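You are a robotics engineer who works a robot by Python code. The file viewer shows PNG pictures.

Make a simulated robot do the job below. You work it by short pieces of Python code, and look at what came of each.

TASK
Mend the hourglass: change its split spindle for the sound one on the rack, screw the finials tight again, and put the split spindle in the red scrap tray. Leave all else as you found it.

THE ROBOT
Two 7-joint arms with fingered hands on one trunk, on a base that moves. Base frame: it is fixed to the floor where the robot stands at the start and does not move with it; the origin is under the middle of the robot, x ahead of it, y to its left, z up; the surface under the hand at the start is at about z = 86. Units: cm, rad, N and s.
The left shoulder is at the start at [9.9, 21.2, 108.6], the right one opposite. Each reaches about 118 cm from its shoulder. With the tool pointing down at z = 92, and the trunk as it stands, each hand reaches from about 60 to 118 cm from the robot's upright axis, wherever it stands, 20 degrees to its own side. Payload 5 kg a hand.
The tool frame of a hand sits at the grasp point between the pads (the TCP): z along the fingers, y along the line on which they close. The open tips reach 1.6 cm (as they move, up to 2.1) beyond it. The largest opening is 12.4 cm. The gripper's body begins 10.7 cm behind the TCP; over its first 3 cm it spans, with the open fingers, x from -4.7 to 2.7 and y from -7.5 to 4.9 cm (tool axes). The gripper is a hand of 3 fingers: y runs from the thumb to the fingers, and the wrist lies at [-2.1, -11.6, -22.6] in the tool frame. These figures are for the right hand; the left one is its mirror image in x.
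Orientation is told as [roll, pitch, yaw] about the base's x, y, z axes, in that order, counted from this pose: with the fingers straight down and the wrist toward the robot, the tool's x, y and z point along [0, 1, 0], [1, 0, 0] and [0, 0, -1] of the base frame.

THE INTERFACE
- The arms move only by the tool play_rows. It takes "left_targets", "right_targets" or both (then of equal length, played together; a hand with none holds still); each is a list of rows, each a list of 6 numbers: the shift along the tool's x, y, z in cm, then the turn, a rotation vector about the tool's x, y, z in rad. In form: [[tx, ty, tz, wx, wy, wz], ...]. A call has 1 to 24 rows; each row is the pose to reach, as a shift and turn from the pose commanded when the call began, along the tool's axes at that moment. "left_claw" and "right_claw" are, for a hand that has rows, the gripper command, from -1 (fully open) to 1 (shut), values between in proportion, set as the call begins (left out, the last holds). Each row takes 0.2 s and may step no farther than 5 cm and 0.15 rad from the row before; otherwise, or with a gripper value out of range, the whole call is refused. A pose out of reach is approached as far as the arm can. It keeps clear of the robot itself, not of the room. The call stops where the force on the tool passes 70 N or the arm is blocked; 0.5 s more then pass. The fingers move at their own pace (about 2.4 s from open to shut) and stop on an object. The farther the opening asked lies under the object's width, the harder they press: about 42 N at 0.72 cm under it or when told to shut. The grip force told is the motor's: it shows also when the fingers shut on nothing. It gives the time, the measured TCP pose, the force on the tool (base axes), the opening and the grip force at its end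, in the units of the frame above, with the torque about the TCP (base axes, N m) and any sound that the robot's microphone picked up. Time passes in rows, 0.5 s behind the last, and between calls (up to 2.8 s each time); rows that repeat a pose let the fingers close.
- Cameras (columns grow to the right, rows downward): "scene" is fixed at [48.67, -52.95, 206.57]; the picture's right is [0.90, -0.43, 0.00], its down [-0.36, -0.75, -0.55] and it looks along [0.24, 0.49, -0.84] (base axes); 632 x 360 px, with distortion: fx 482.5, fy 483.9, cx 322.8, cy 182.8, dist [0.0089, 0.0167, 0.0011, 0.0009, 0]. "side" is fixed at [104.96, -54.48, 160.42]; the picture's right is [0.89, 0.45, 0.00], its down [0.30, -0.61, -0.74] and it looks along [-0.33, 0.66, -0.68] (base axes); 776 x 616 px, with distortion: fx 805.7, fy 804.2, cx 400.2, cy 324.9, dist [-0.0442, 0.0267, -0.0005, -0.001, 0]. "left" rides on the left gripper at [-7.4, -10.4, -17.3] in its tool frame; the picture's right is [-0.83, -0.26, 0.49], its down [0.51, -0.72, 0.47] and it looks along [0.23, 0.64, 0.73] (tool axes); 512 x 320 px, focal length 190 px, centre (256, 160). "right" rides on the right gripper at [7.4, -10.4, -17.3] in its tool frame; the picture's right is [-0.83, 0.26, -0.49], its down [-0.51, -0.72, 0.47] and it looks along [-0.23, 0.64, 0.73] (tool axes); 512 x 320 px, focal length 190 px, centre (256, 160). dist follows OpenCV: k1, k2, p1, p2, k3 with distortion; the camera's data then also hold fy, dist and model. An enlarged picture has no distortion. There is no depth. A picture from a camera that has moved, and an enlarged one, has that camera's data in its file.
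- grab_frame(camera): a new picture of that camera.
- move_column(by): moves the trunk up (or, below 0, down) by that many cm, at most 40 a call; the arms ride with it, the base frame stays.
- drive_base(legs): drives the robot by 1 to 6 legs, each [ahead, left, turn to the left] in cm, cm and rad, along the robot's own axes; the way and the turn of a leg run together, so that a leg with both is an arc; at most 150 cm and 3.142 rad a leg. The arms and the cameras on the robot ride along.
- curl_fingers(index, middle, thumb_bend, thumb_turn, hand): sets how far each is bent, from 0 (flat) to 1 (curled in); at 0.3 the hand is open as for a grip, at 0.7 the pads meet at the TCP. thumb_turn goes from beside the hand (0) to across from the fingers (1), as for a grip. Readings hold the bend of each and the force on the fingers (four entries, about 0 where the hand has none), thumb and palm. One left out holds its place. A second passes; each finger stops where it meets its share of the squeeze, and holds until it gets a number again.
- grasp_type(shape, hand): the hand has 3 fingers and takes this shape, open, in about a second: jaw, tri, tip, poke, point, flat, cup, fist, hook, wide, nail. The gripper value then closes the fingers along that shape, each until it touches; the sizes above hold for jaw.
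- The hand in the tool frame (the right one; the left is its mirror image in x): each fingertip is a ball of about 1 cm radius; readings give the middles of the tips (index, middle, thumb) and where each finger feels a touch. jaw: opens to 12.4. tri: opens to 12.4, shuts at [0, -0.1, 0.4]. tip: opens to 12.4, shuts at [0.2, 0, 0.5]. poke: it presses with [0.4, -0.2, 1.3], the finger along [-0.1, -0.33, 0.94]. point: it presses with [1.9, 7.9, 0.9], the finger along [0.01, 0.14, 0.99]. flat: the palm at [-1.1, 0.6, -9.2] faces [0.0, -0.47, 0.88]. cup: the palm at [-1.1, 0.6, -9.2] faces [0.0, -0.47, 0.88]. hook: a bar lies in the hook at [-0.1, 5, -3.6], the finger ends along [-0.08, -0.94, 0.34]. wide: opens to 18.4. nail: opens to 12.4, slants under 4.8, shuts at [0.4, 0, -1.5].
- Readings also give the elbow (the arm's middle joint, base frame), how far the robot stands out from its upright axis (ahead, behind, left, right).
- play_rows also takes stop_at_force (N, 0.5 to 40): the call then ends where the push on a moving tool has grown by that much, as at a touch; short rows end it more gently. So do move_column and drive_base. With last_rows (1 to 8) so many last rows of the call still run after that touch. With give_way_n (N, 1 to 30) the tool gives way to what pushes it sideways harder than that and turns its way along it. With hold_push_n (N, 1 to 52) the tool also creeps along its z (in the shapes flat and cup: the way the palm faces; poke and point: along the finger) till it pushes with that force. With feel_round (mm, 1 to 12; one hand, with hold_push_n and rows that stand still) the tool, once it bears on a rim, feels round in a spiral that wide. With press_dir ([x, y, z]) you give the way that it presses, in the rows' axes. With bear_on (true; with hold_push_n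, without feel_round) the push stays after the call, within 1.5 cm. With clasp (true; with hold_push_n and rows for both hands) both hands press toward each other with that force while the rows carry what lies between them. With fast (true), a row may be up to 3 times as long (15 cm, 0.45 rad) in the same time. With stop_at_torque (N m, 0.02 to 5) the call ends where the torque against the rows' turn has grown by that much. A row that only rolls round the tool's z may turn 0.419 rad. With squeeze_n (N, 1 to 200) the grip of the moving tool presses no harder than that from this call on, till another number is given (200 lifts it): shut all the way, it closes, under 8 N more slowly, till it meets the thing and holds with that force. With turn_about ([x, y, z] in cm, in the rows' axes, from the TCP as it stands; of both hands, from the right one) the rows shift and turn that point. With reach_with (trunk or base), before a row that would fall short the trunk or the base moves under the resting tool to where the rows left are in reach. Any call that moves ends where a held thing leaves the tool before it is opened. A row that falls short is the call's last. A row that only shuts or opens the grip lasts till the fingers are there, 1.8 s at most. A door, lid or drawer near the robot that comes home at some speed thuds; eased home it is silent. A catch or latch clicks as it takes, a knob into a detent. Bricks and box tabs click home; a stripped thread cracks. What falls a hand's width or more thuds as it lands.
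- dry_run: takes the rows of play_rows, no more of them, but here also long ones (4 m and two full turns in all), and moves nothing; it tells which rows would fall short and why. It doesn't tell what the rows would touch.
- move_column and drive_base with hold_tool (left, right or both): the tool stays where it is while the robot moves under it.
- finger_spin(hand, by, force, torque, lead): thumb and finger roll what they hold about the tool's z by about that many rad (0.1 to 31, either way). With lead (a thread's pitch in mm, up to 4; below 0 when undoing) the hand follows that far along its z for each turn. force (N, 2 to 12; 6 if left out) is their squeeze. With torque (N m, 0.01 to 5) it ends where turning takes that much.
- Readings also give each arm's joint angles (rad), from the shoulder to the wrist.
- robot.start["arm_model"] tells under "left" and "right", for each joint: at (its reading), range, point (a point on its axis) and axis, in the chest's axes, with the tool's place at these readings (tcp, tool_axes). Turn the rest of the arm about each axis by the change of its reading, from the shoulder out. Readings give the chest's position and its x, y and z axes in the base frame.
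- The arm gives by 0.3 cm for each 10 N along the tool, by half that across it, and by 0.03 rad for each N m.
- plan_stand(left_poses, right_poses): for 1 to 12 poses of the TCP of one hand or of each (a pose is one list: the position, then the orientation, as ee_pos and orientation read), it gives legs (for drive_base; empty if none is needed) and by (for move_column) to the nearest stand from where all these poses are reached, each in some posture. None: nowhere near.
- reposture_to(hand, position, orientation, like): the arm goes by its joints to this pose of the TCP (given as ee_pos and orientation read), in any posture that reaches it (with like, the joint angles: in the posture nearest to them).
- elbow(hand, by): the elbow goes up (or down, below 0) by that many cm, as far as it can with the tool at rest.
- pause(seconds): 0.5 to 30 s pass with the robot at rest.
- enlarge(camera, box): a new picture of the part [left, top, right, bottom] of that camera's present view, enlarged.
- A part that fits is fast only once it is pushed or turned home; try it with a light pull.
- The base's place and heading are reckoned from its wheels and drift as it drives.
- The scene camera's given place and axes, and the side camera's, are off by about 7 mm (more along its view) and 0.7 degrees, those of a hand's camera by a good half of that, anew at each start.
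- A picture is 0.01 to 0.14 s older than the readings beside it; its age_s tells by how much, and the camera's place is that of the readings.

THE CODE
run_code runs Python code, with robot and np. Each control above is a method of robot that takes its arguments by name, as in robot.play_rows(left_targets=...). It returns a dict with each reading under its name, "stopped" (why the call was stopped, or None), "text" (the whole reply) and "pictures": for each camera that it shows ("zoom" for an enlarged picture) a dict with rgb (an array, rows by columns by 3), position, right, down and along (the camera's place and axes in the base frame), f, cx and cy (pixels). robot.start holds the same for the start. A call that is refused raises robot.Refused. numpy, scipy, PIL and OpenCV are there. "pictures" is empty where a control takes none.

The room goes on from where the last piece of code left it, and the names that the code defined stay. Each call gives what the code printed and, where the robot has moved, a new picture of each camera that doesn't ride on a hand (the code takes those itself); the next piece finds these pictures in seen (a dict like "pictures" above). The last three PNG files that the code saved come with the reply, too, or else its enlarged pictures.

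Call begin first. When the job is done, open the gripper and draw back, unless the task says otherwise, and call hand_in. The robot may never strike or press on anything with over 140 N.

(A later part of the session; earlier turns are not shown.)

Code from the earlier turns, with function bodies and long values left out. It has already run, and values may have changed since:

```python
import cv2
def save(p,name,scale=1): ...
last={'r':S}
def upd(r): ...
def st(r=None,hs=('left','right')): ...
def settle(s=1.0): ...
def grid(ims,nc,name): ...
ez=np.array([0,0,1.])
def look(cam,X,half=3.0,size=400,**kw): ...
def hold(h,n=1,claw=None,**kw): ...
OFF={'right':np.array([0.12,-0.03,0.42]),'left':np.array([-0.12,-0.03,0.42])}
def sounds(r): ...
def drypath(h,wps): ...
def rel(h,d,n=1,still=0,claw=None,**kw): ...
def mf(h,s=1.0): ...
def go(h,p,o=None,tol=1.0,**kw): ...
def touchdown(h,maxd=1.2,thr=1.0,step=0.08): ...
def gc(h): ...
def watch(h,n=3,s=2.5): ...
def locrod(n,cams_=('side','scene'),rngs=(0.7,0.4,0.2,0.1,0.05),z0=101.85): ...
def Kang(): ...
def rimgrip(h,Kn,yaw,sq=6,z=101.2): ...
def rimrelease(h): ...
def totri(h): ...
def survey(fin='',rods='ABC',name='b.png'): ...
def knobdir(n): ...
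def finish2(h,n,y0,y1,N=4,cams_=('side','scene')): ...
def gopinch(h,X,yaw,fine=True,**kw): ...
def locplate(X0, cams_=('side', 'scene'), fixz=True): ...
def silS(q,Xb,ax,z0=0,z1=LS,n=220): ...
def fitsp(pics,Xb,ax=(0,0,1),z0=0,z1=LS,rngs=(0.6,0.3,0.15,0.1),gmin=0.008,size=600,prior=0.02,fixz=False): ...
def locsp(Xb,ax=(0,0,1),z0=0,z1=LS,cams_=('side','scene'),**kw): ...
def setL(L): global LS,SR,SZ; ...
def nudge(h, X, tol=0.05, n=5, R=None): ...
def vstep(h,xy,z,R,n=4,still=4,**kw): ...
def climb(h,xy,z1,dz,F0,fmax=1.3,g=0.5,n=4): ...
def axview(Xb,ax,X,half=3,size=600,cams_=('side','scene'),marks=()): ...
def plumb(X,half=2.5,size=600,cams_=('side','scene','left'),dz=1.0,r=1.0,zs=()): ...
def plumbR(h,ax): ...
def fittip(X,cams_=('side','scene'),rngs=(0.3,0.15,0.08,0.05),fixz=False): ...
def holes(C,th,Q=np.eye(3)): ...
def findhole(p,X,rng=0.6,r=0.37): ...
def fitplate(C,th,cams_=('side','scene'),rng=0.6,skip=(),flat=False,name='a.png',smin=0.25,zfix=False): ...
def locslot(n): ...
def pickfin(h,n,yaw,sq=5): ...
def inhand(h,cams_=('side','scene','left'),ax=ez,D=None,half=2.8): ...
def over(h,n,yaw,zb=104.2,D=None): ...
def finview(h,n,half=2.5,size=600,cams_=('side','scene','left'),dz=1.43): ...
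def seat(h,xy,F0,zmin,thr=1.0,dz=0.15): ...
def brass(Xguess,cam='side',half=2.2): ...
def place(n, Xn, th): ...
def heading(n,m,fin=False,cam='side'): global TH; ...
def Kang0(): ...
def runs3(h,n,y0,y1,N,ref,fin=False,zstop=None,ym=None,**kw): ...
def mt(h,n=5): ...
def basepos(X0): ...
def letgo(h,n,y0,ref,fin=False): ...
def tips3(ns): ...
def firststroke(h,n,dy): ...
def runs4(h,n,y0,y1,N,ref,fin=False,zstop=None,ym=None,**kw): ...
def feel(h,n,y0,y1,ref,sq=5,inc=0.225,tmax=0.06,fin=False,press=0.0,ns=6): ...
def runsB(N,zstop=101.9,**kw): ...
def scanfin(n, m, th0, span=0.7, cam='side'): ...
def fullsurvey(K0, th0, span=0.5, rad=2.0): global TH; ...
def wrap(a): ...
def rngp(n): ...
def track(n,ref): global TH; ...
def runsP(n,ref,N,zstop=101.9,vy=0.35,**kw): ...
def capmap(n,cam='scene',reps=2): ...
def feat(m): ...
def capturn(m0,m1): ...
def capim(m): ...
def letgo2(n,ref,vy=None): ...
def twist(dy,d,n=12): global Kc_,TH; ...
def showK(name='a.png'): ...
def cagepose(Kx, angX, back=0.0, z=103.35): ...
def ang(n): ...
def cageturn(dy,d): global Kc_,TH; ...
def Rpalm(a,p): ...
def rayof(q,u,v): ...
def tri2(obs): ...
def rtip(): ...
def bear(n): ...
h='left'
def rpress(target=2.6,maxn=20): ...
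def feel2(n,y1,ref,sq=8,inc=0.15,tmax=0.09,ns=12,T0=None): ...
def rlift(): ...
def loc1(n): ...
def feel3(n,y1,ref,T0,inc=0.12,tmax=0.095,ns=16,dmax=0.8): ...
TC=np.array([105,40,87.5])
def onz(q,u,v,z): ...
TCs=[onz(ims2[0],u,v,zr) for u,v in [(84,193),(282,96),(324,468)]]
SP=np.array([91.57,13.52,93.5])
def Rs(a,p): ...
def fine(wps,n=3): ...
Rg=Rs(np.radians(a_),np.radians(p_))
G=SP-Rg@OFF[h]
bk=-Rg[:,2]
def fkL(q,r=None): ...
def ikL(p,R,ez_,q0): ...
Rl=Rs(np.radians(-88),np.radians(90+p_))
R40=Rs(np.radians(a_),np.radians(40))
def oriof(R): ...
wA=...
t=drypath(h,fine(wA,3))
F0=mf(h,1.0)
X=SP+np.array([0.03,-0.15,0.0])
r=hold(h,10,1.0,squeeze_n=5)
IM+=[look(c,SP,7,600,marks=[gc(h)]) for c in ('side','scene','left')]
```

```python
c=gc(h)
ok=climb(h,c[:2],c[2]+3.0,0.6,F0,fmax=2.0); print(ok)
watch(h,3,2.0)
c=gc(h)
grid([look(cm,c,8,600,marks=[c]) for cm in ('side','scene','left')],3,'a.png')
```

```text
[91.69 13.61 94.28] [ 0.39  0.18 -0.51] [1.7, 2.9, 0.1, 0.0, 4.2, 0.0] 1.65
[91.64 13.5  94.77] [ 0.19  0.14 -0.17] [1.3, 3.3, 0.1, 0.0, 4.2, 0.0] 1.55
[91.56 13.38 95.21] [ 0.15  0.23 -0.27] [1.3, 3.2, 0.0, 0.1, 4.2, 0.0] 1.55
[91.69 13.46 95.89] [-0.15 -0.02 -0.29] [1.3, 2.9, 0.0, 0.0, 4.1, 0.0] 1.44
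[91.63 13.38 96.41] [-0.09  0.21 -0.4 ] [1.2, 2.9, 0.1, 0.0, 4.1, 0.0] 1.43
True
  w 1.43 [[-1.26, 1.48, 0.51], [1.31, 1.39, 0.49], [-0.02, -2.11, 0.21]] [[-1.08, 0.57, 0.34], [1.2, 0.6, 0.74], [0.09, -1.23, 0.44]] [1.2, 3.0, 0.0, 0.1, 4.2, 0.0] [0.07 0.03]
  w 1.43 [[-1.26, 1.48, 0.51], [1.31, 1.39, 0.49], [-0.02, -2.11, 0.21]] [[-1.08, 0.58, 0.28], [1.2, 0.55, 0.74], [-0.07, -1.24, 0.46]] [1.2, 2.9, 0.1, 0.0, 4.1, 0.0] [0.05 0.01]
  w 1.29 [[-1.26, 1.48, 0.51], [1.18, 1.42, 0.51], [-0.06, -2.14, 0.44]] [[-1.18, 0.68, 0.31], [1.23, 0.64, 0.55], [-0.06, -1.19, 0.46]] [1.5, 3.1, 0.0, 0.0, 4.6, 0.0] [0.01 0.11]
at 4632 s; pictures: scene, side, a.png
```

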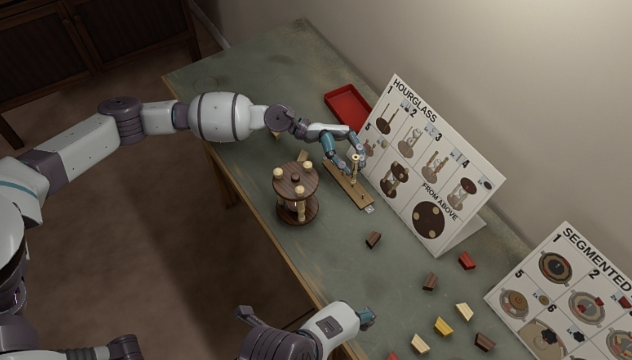

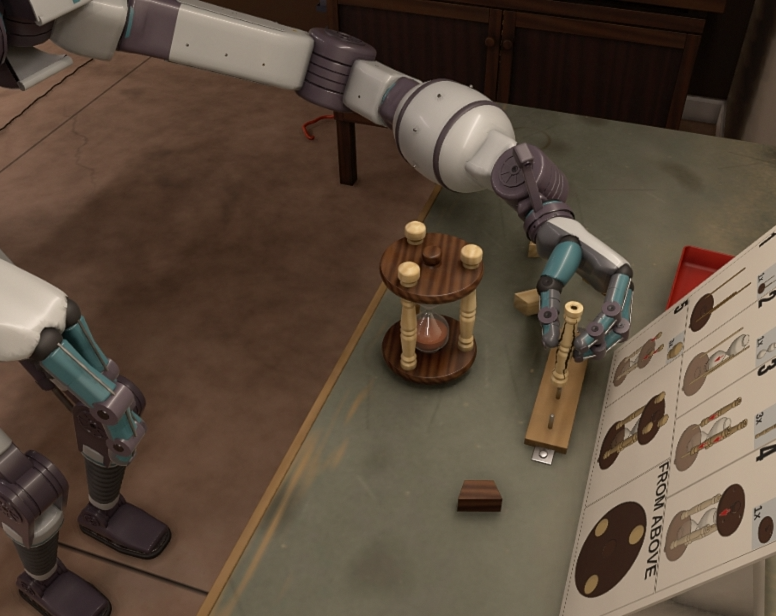

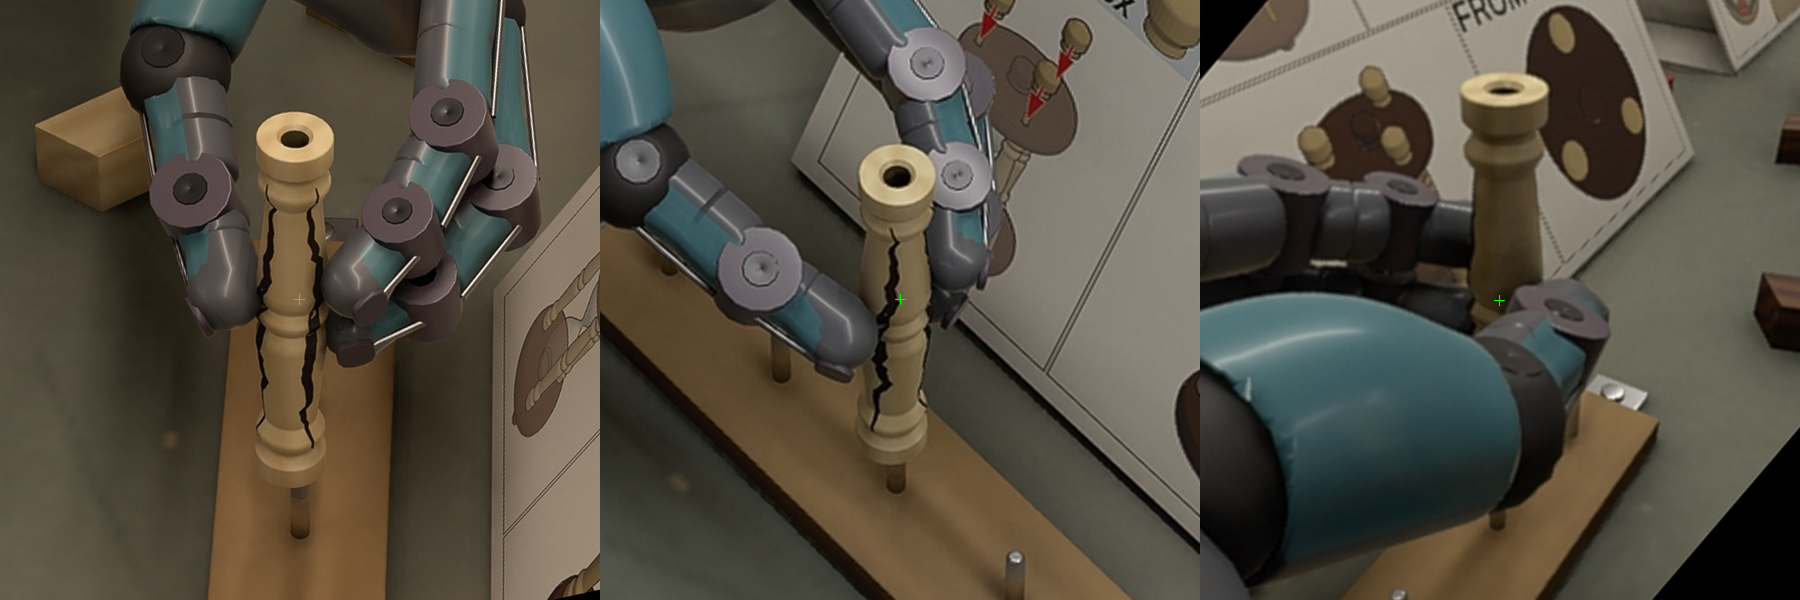

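```python
Rl=Rs(np.radians(-87.5),np.radians(90+15))
def gcp(X,R): return (np.array(X,float)-R@OFF[h],R)
wB=[gcp((91.3,15,100),Rg),gcp((91,28,100),Rs(np.radians(-87),np.radians(30))),gcp((94,38,99),Rs(np.radians(-87),np.radians(70))),gcp((98,39.5,97),Rl),gcp((104.5,39.4,94),Rl),gcp((104.5,39.4,87.8),Rl)]
t=drypath(h,fine(wB,4)); print(t); assert 'every row' in t
for P_,R_ in wB[:4]:
    r=go(h,P_,R_,step=1.2,rstep=0.05); print(gc(h),r['left_joint angles'],r['left_elbow'],r['left_finger forces'],r['left_gripper_width'])
c=gc(h)
q=robot.grab_frame(camera='left')['pictures']['left']['rgb']; save(cv2.resize(np.asarray(q),(1024,640)),'b.png')
grid([look(cm,c+[2,0,0],14,600,marks=[c]) for cm in ('side','scene')],2,'a.png')
```

```text
every row is in reach
[91.24 15.06 99.98] [1.515, 0.838, -1.011, 1.452, 1.977, -0.459, 0.541] [37.44, 54.84, 103.91] [1.7, 2.9, 0.0, 0.0, 4.4, 0.0] 1.42
[ 91.05  27.97 100.04] [1.552, 0.939, -0.967, 1.342, 2.014, -0.695, 0.377] [35.12, 58.17, 107.16] [1.7, 2.8, 0.1, 0.1, 4.4, 0.1] 1.42
[93.99 38.06 98.87] [1.864, 0.916, -1.225, 1.253, 1.447, -0.976, 0.456] [39.22, 56.99, 115.17] [1.8, 2.9, 0.0, 0.0, 4.6, 0.0] 1.31
[98.21 39.49 97.08] [2.007, 0.745, -1.466, 1.199, 0.958, -1.15, 0.522] [45.23, 51.09, 118.75] [1.8, 2.8, 0.1, 0.0, 4.6, 0.0] 1.37
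at 4645 s; pictures: scene, side, b.png, a.png
```

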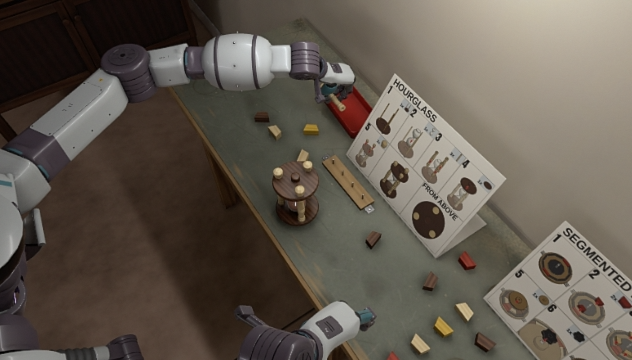

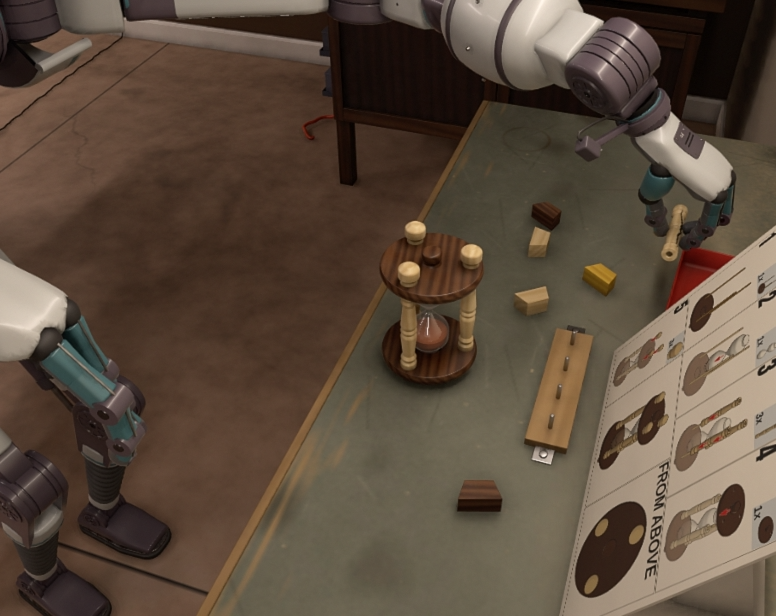

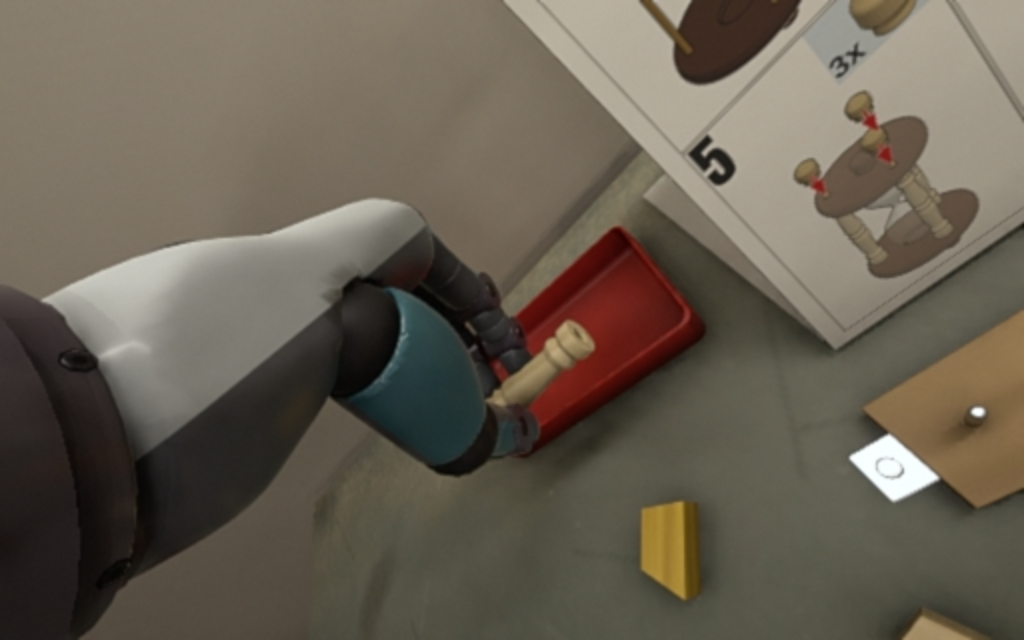

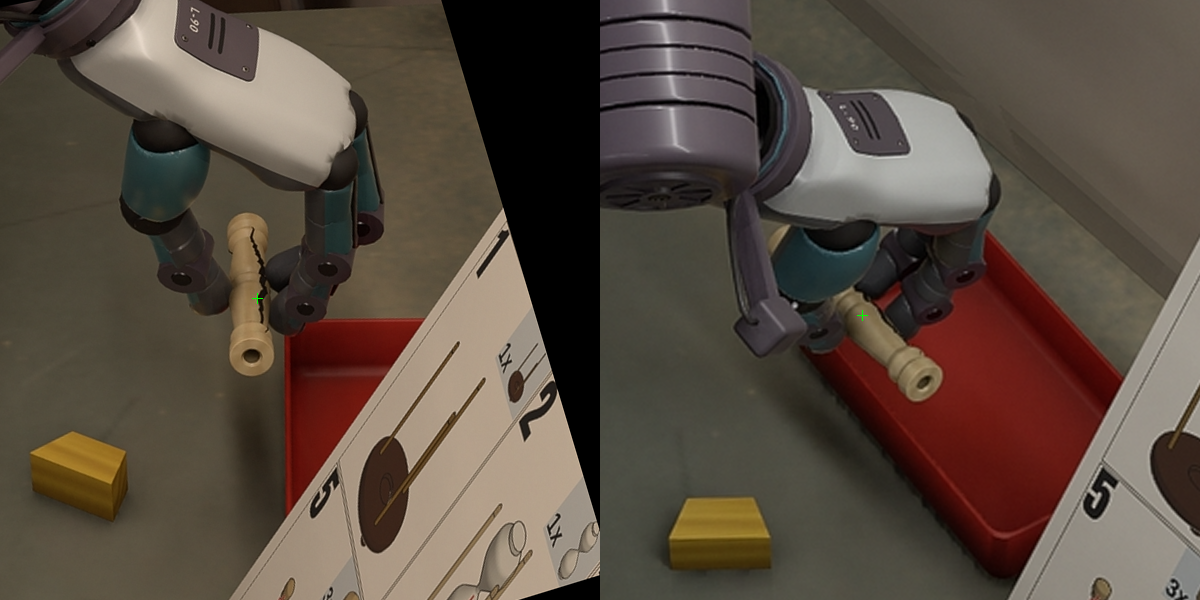

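```python
for P_,R_ in [gcp((104.6,39.5,95),Rl),gcp((104.6,39.5,91.3),Rl)]:
    r=go(h,P_,R_,step=1.0,rstep=0.05,stop_at_force=4); print(gc(h),r['left_joint angles'],r['left_finger forces'],r['left_gripper_width'])
settle(0.5); c=gc(h)
rim=[np.array([TCs[0],TCs[1],TCs[3],TCs[2],TCs[0]])]
grid([look(cm,c,13,700,marks=[c]+list(TCs)) for cm in ('scene','left')],2,'a.png')
```

```text
[104.35  39.46  95.05] [1.984, 0.579, -1.433, 0.876, 0.988, -1.054, 0.365] [2.3, 2.3, 0.0, 0.0, 4.6, 0.0] 1.27
[104.7   39.54  91.24] [1.951, 0.564, -1.442, 0.843, 0.979, -1.011, 0.374] [2.1, 2.5, 0.0, 0.1, 4.5, 0.0] 1.38
at 4653 s; pictures: scene, side, a.png
```

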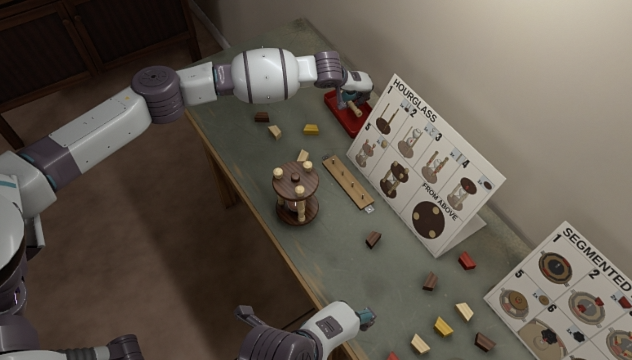

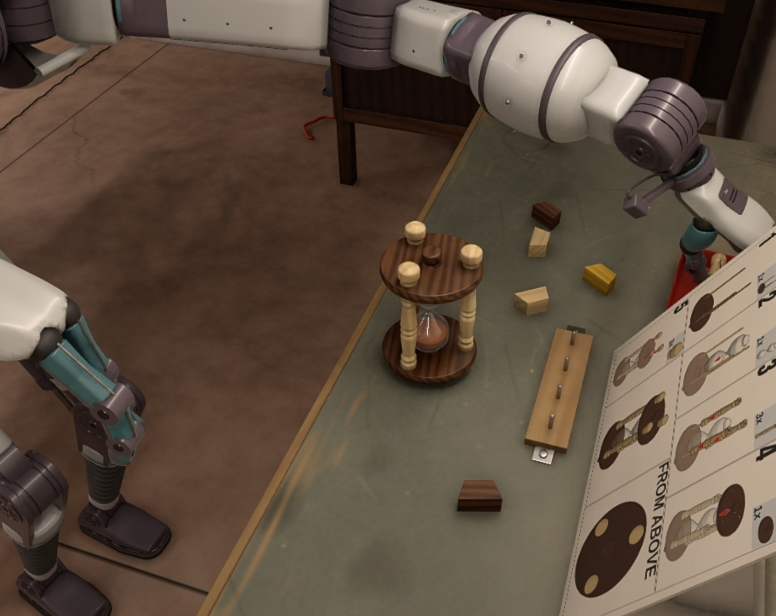

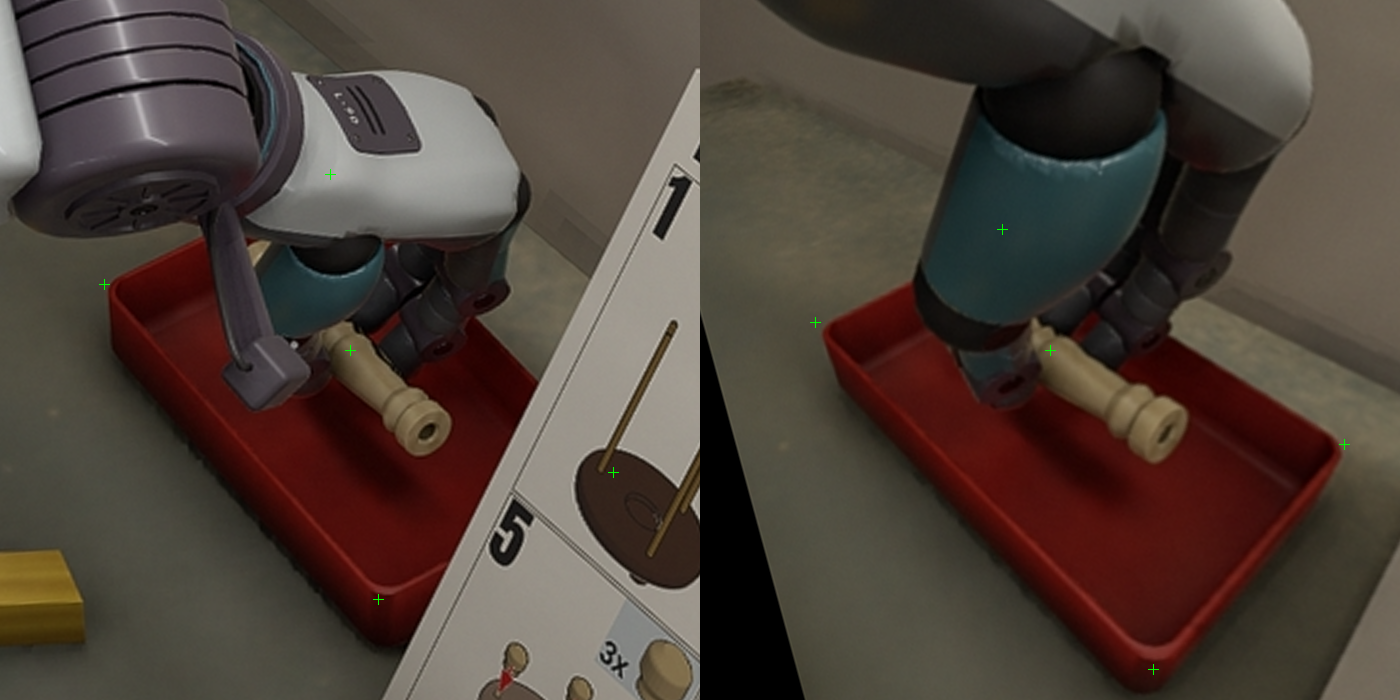

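```python
F0=mf(h,1.5)
ok=climb(h,np.array([104.75,39.4]),88.9,0.6,F0,fmax=1.3); print(ok)
if ok: print(touchdown(h,maxd=1.6,thr=1.0,step=0.15))
c=gc(h); print(c,last['r']['left_finger forces'],last['r']['left_touch'])
grid([look(cm,c,11,700,marks=[c]) for cm in ('scene','left')],2,'a.png')
```

```text
[104.75  39.58  90.63] [0.22 0.11 0.13] [2.4, 2.1, 0.1, 0.0, 4.6, 0.0] 1.5
[104.66  39.37  90.16] [ 0.31 -0.22 -0.17] [2.5, 2.1, 0.1, 0.0, 4.6, 0.0] 1.5
[104.63  39.4   89.33] [ 0.2  -0.08 -0.04] [2.4, 2.1, 0.0, 0.1, 4.5, 0.0] 1.5
[104.68  39.35  89.18] [0.32 0.31 0.05] [2.5, 2.1, 0.0, 0.1, 4.6, 0.0] 1.5
[104.86  39.38  88.94] [0.39 0.18 0.05] [3.0, 1.9, 0.0, 0.0, 4.6, 0.1] 1.42
True
touchdown after 1.05 [0.21 0.19 3.17] [104.96  39.3   88.34]
True
[104.96  39.42  87.91] [5.9, 2.2, 0.1, 0.0, 5.0, 0.1] [[-1.48, 1.0, 1.0], [1.18, 0.59, 0.62], [-0.1, -1.21, 0.45]]
at 4675 s; pictures: scene, side, a.png
```

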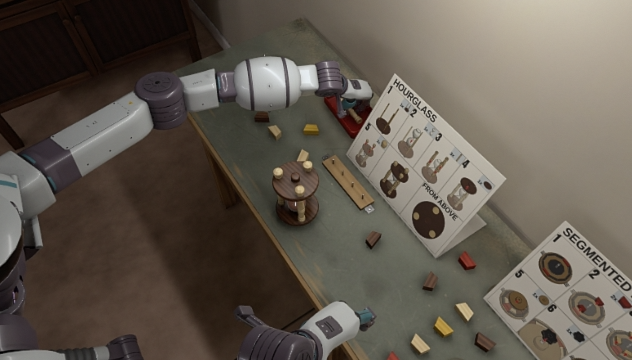

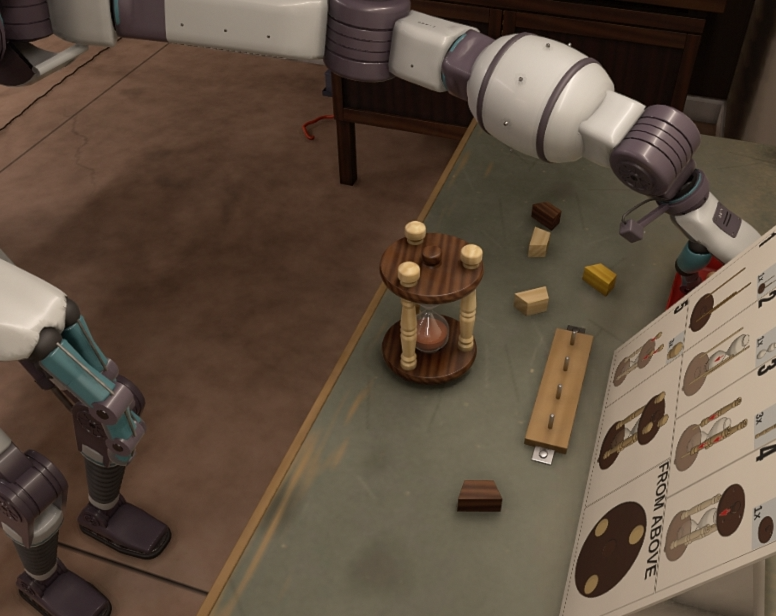

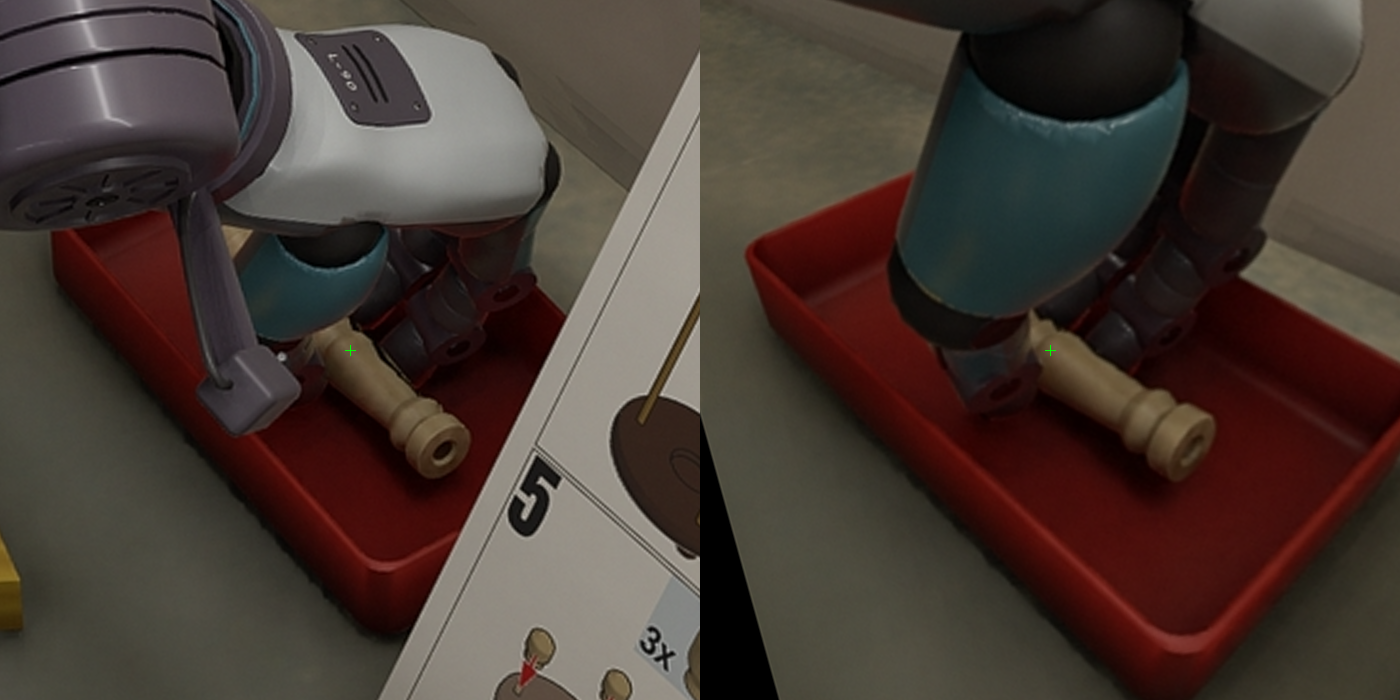

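```python
rel(h,[0,0,0.12],2,2)
for cl in (0.68,0.6,0.52):
    r=hold(h,3,cl); sounds(r); print(r['left_finger forces'],r['left_gripper_width'],np.array(r['left_mean force'])-F0)
c=gc(h); print(climb(h,c[:2],c[2]+6,1.0,F0,fmax=2.0))
r=go(h,*gcp((98,40,102),Rl),step=1.5)
r=go(h,(80,42,116),[0,0,0.0],step=3)
ims2=[look('scene',TC,13,700,marks=list(TCs)),look('left',TC,13,700,marks=list(TCs))]
grid(ims2,2,'a.png')
```

```text
[0.4, 0.0, 0.1, 0.1, 0.0, 0.0] 1.74 [0.11 0.1  0.66]
[0.2, 0.0, 0.1, 0.0, 0.0, 0.0] 2.2 [0.25 0.09 0.4 ]
[0.0, 0.3, 0.0, 0.0, 0.0, 0.0] 2.99 [-0.32  0.35  0.41]
[104.96  39.4   88.91] [0.09 0.23 0.03] [0.1, 0.1, 0.1, 0.1, 0.0, 0.1] 3.02
[104.8   39.39  89.79] [-0.17  0.29 -0.07] [0.0, 0.0, 0.0, 0.0, 0.0, 0.0] 3.02
[104.92  39.55  90.9 ] [0.19 0.03 0.02] [0.0, 0.0, 0.1, 0.2, 0.1, 0.0] 3.02
[104.99  39.38  91.93] [ 0.31 -0.14  0.07] [0.0, 0.1, 0.1, 0.0, 0.0, 0.1] 3.02
[104.83  39.33  92.93] [-0.03 -0.21  0.17] [0.1, 0.1, 0.0, 0.0, 0.0, 0.0] 3.02
[105.05  39.58  93.92] [-0.05  0.05  0.26] [0.0, 0.0, 0.1, 0.0, 0.0, 0.0] 3.02
True
at 4697 s; pictures: scene, side, a.png
```

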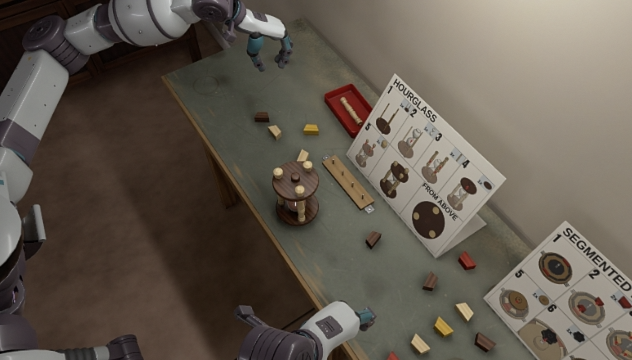

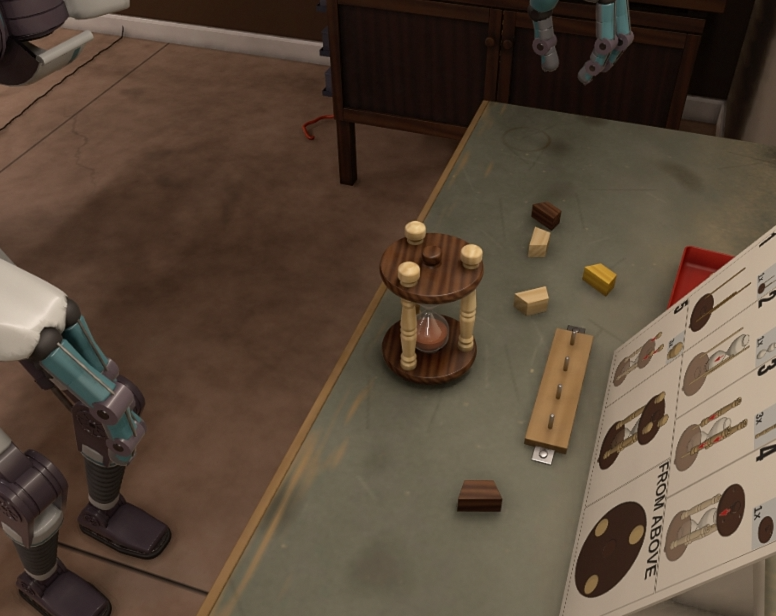

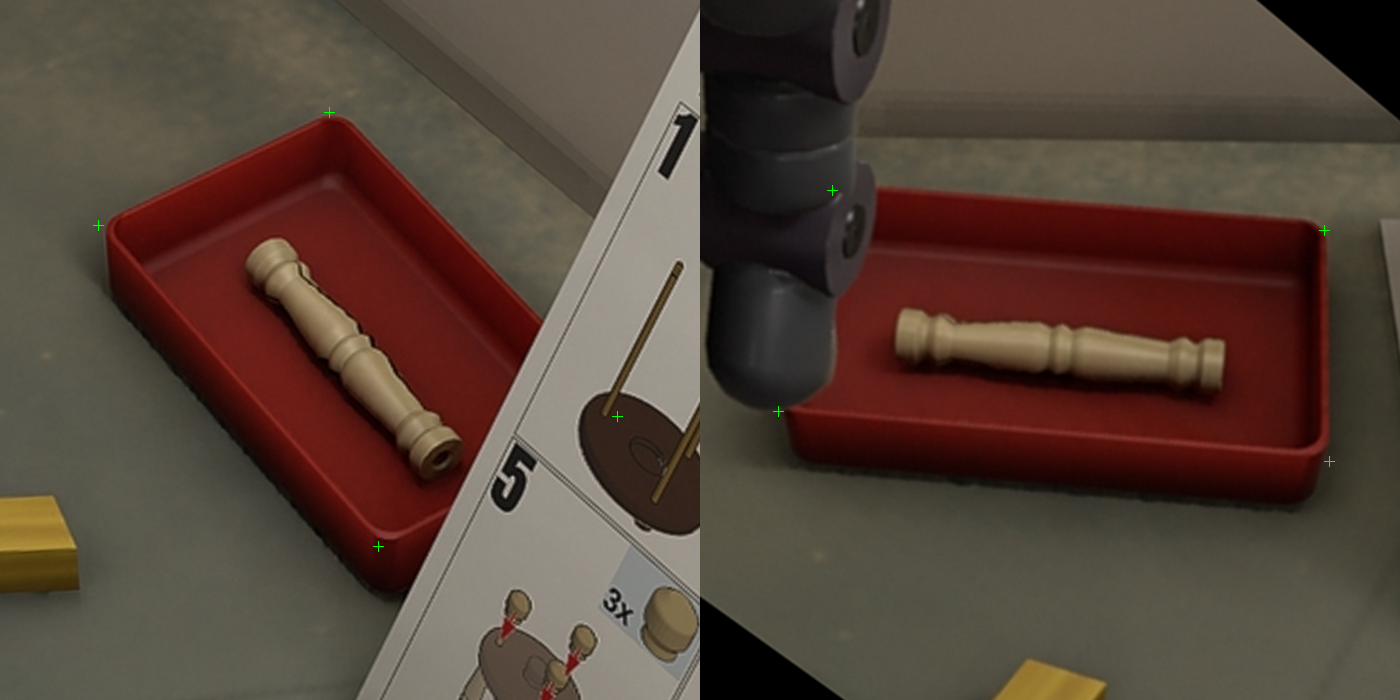

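```python
r=go(h,(64,38,116),[0,0,-0.3],step=3)
upd(robot.grasp_type(shape='jaw',hand='left')); hold('left',4,-1.0,squeeze_n=200); hold('right',2,-1.0)
settle(4.0); st()
Kn,a=survey('ABC','',name='c.png')
C3=np.r_[Kn[:2],95.5]
grid([look(cm,C3,11,600) for cm in ('side','scene','left')],3,'a.png')
rows=[]
for cm in ('scene','side'):
    a0=np.asarray(robot.start['pictures'][cm]['rgb']); a1=np.asarray(robot.grab_frame(camera=cm)['pictures'][cm]['rgb'])
    im=np.hstack([a0,a1]); rows.append(cv2.resize(im,(1700,int(im.shape[0]*1700/im.shape[1]))))
save(np.vstack(rows),'b.png')
```

```text
left p [63.99, 37.96, 116.16] o [0.001, 0.001, -0.295] F [0.8, -0.4, -0.3] T [0.0, 0.01, 0.0] w 12.27 gf 0.0 ff [0.0, 0.0, 0.1, 0.0, 0.0, 0.0]
right p [61.81, -30.13, 113.91] o [-0.001, 0.001, 0.196] F [0.5, -0.3, -0.4] T [0.01, 0.03, -0.02] w 11.64 gf 0.1 ff [0.1, 0.0, 0.0, 0.0, 0.0, 0.1]
A [ 73.22   9.39 101.83] 0.012
B [ 70.41  16.85 101.85] 0.012
C [ 78.27  15.54 101.86] 0.012
[np.float64(7.97), np.float64(7.97), np.float64(7.96)]
K [73.97 13.93  0.  ] moved [-0.06 -0.54] turned -3.8
at 4710 s; pictures: scene, side, c.png, a.png, b.png
```

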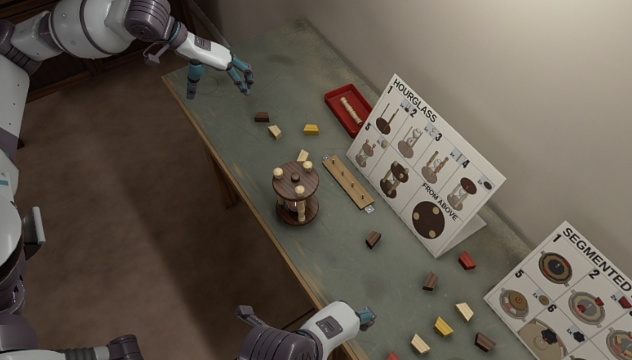

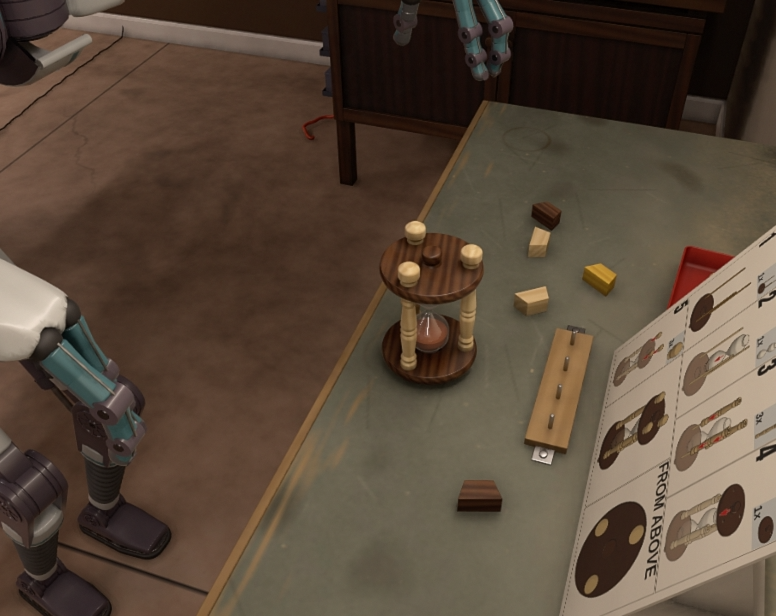

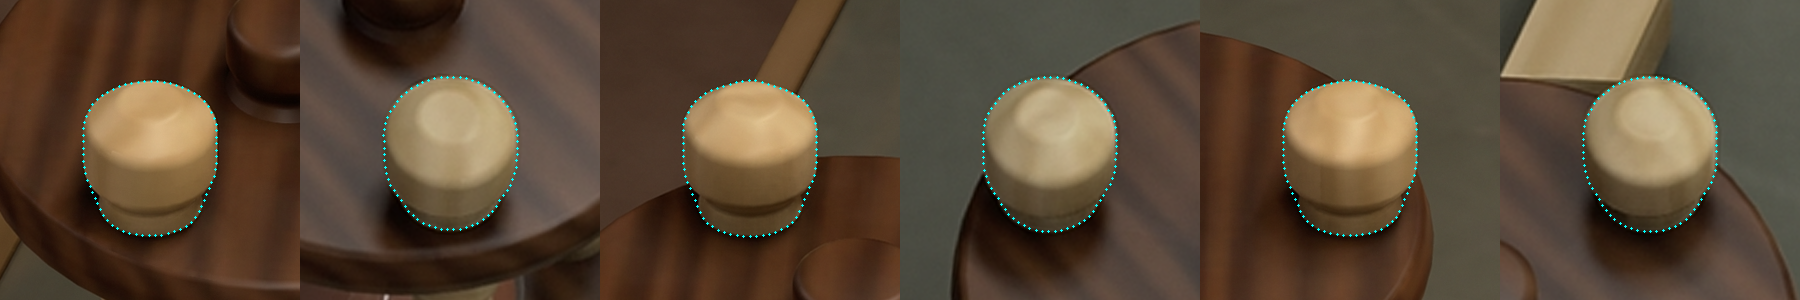

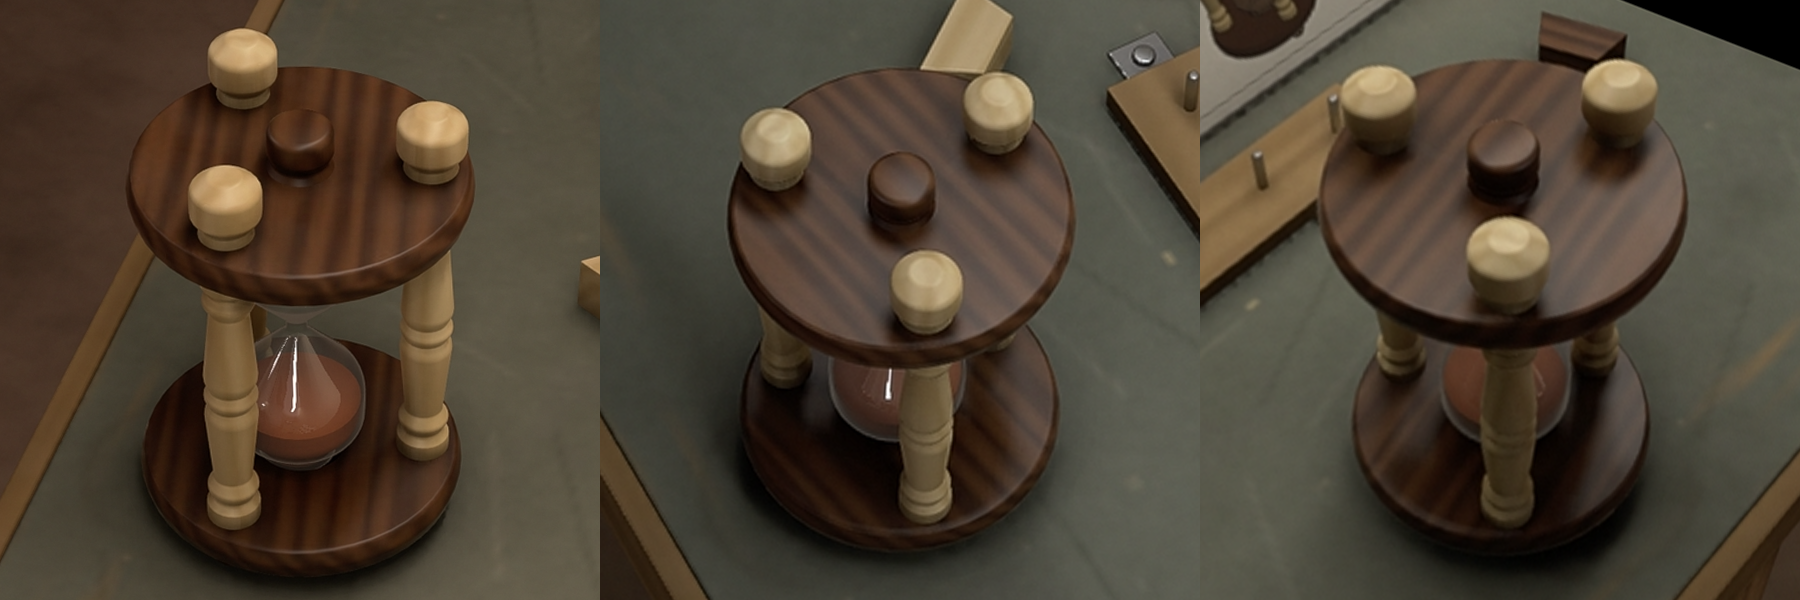

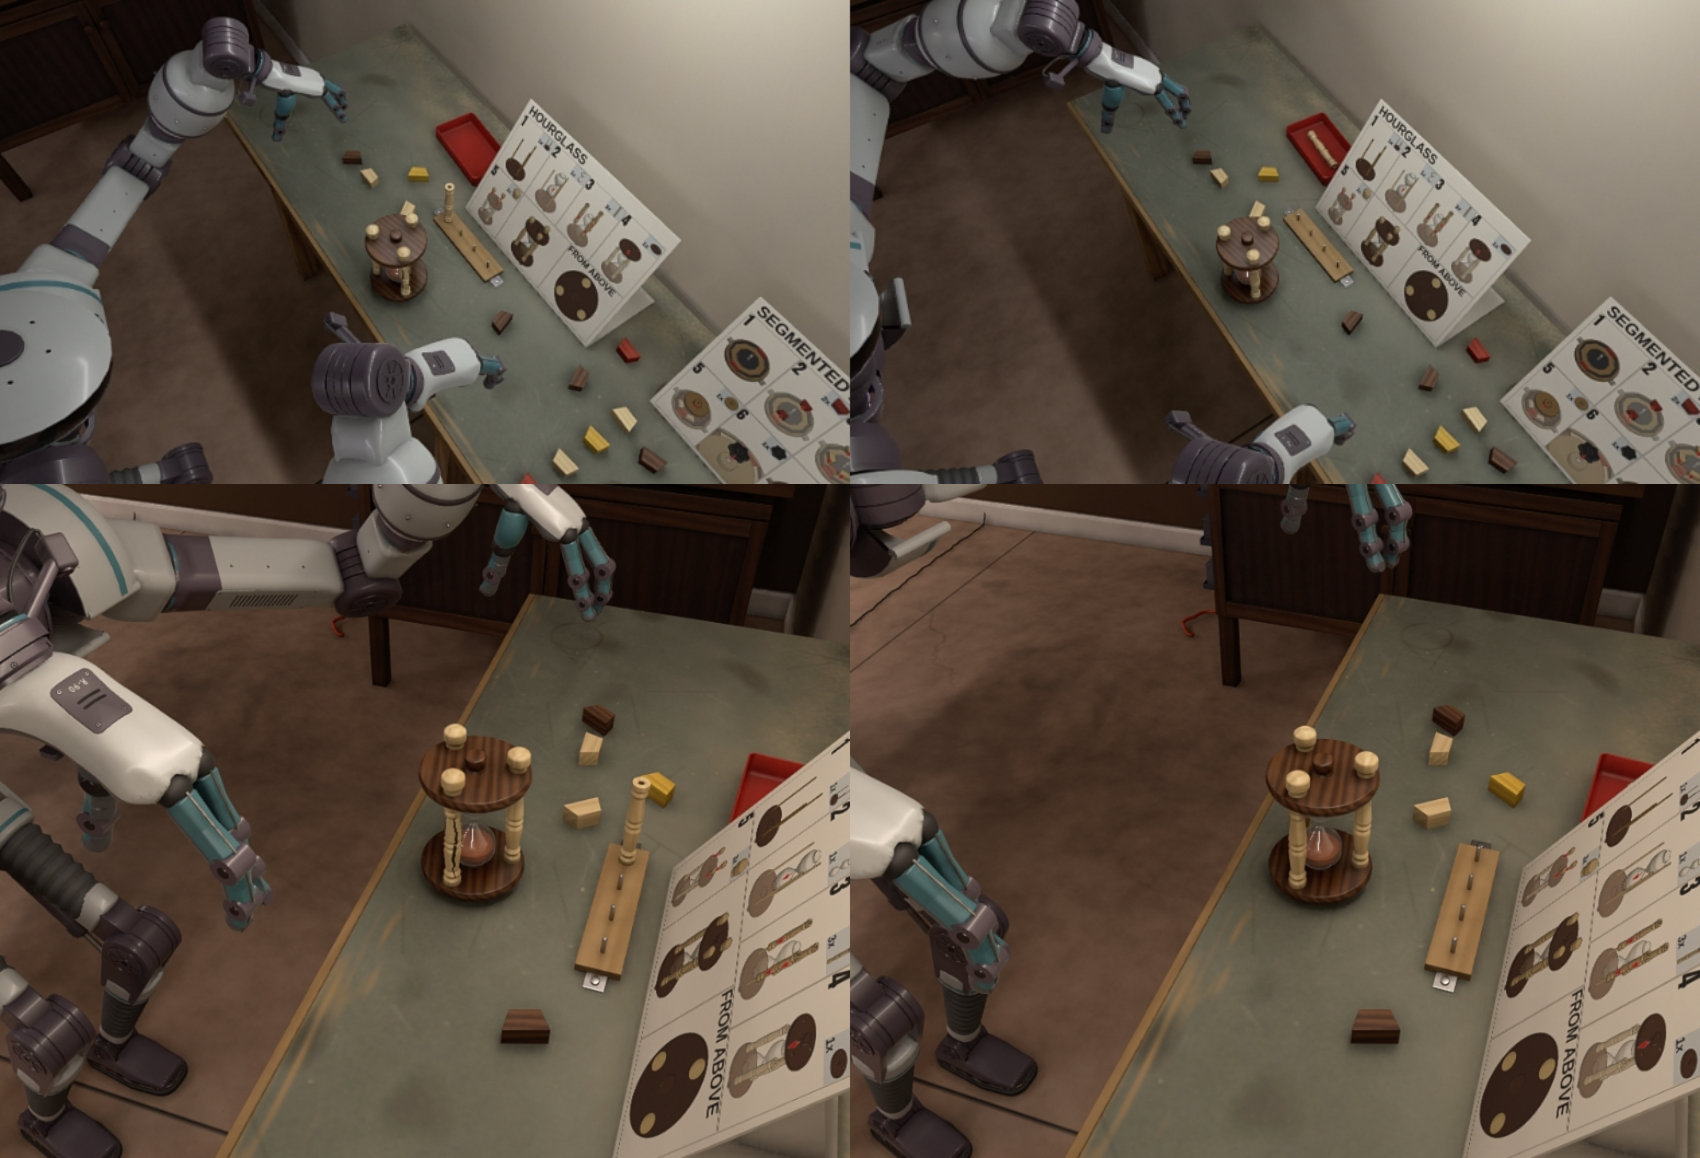

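Request:
hand_in()

```text
Handed in.
```

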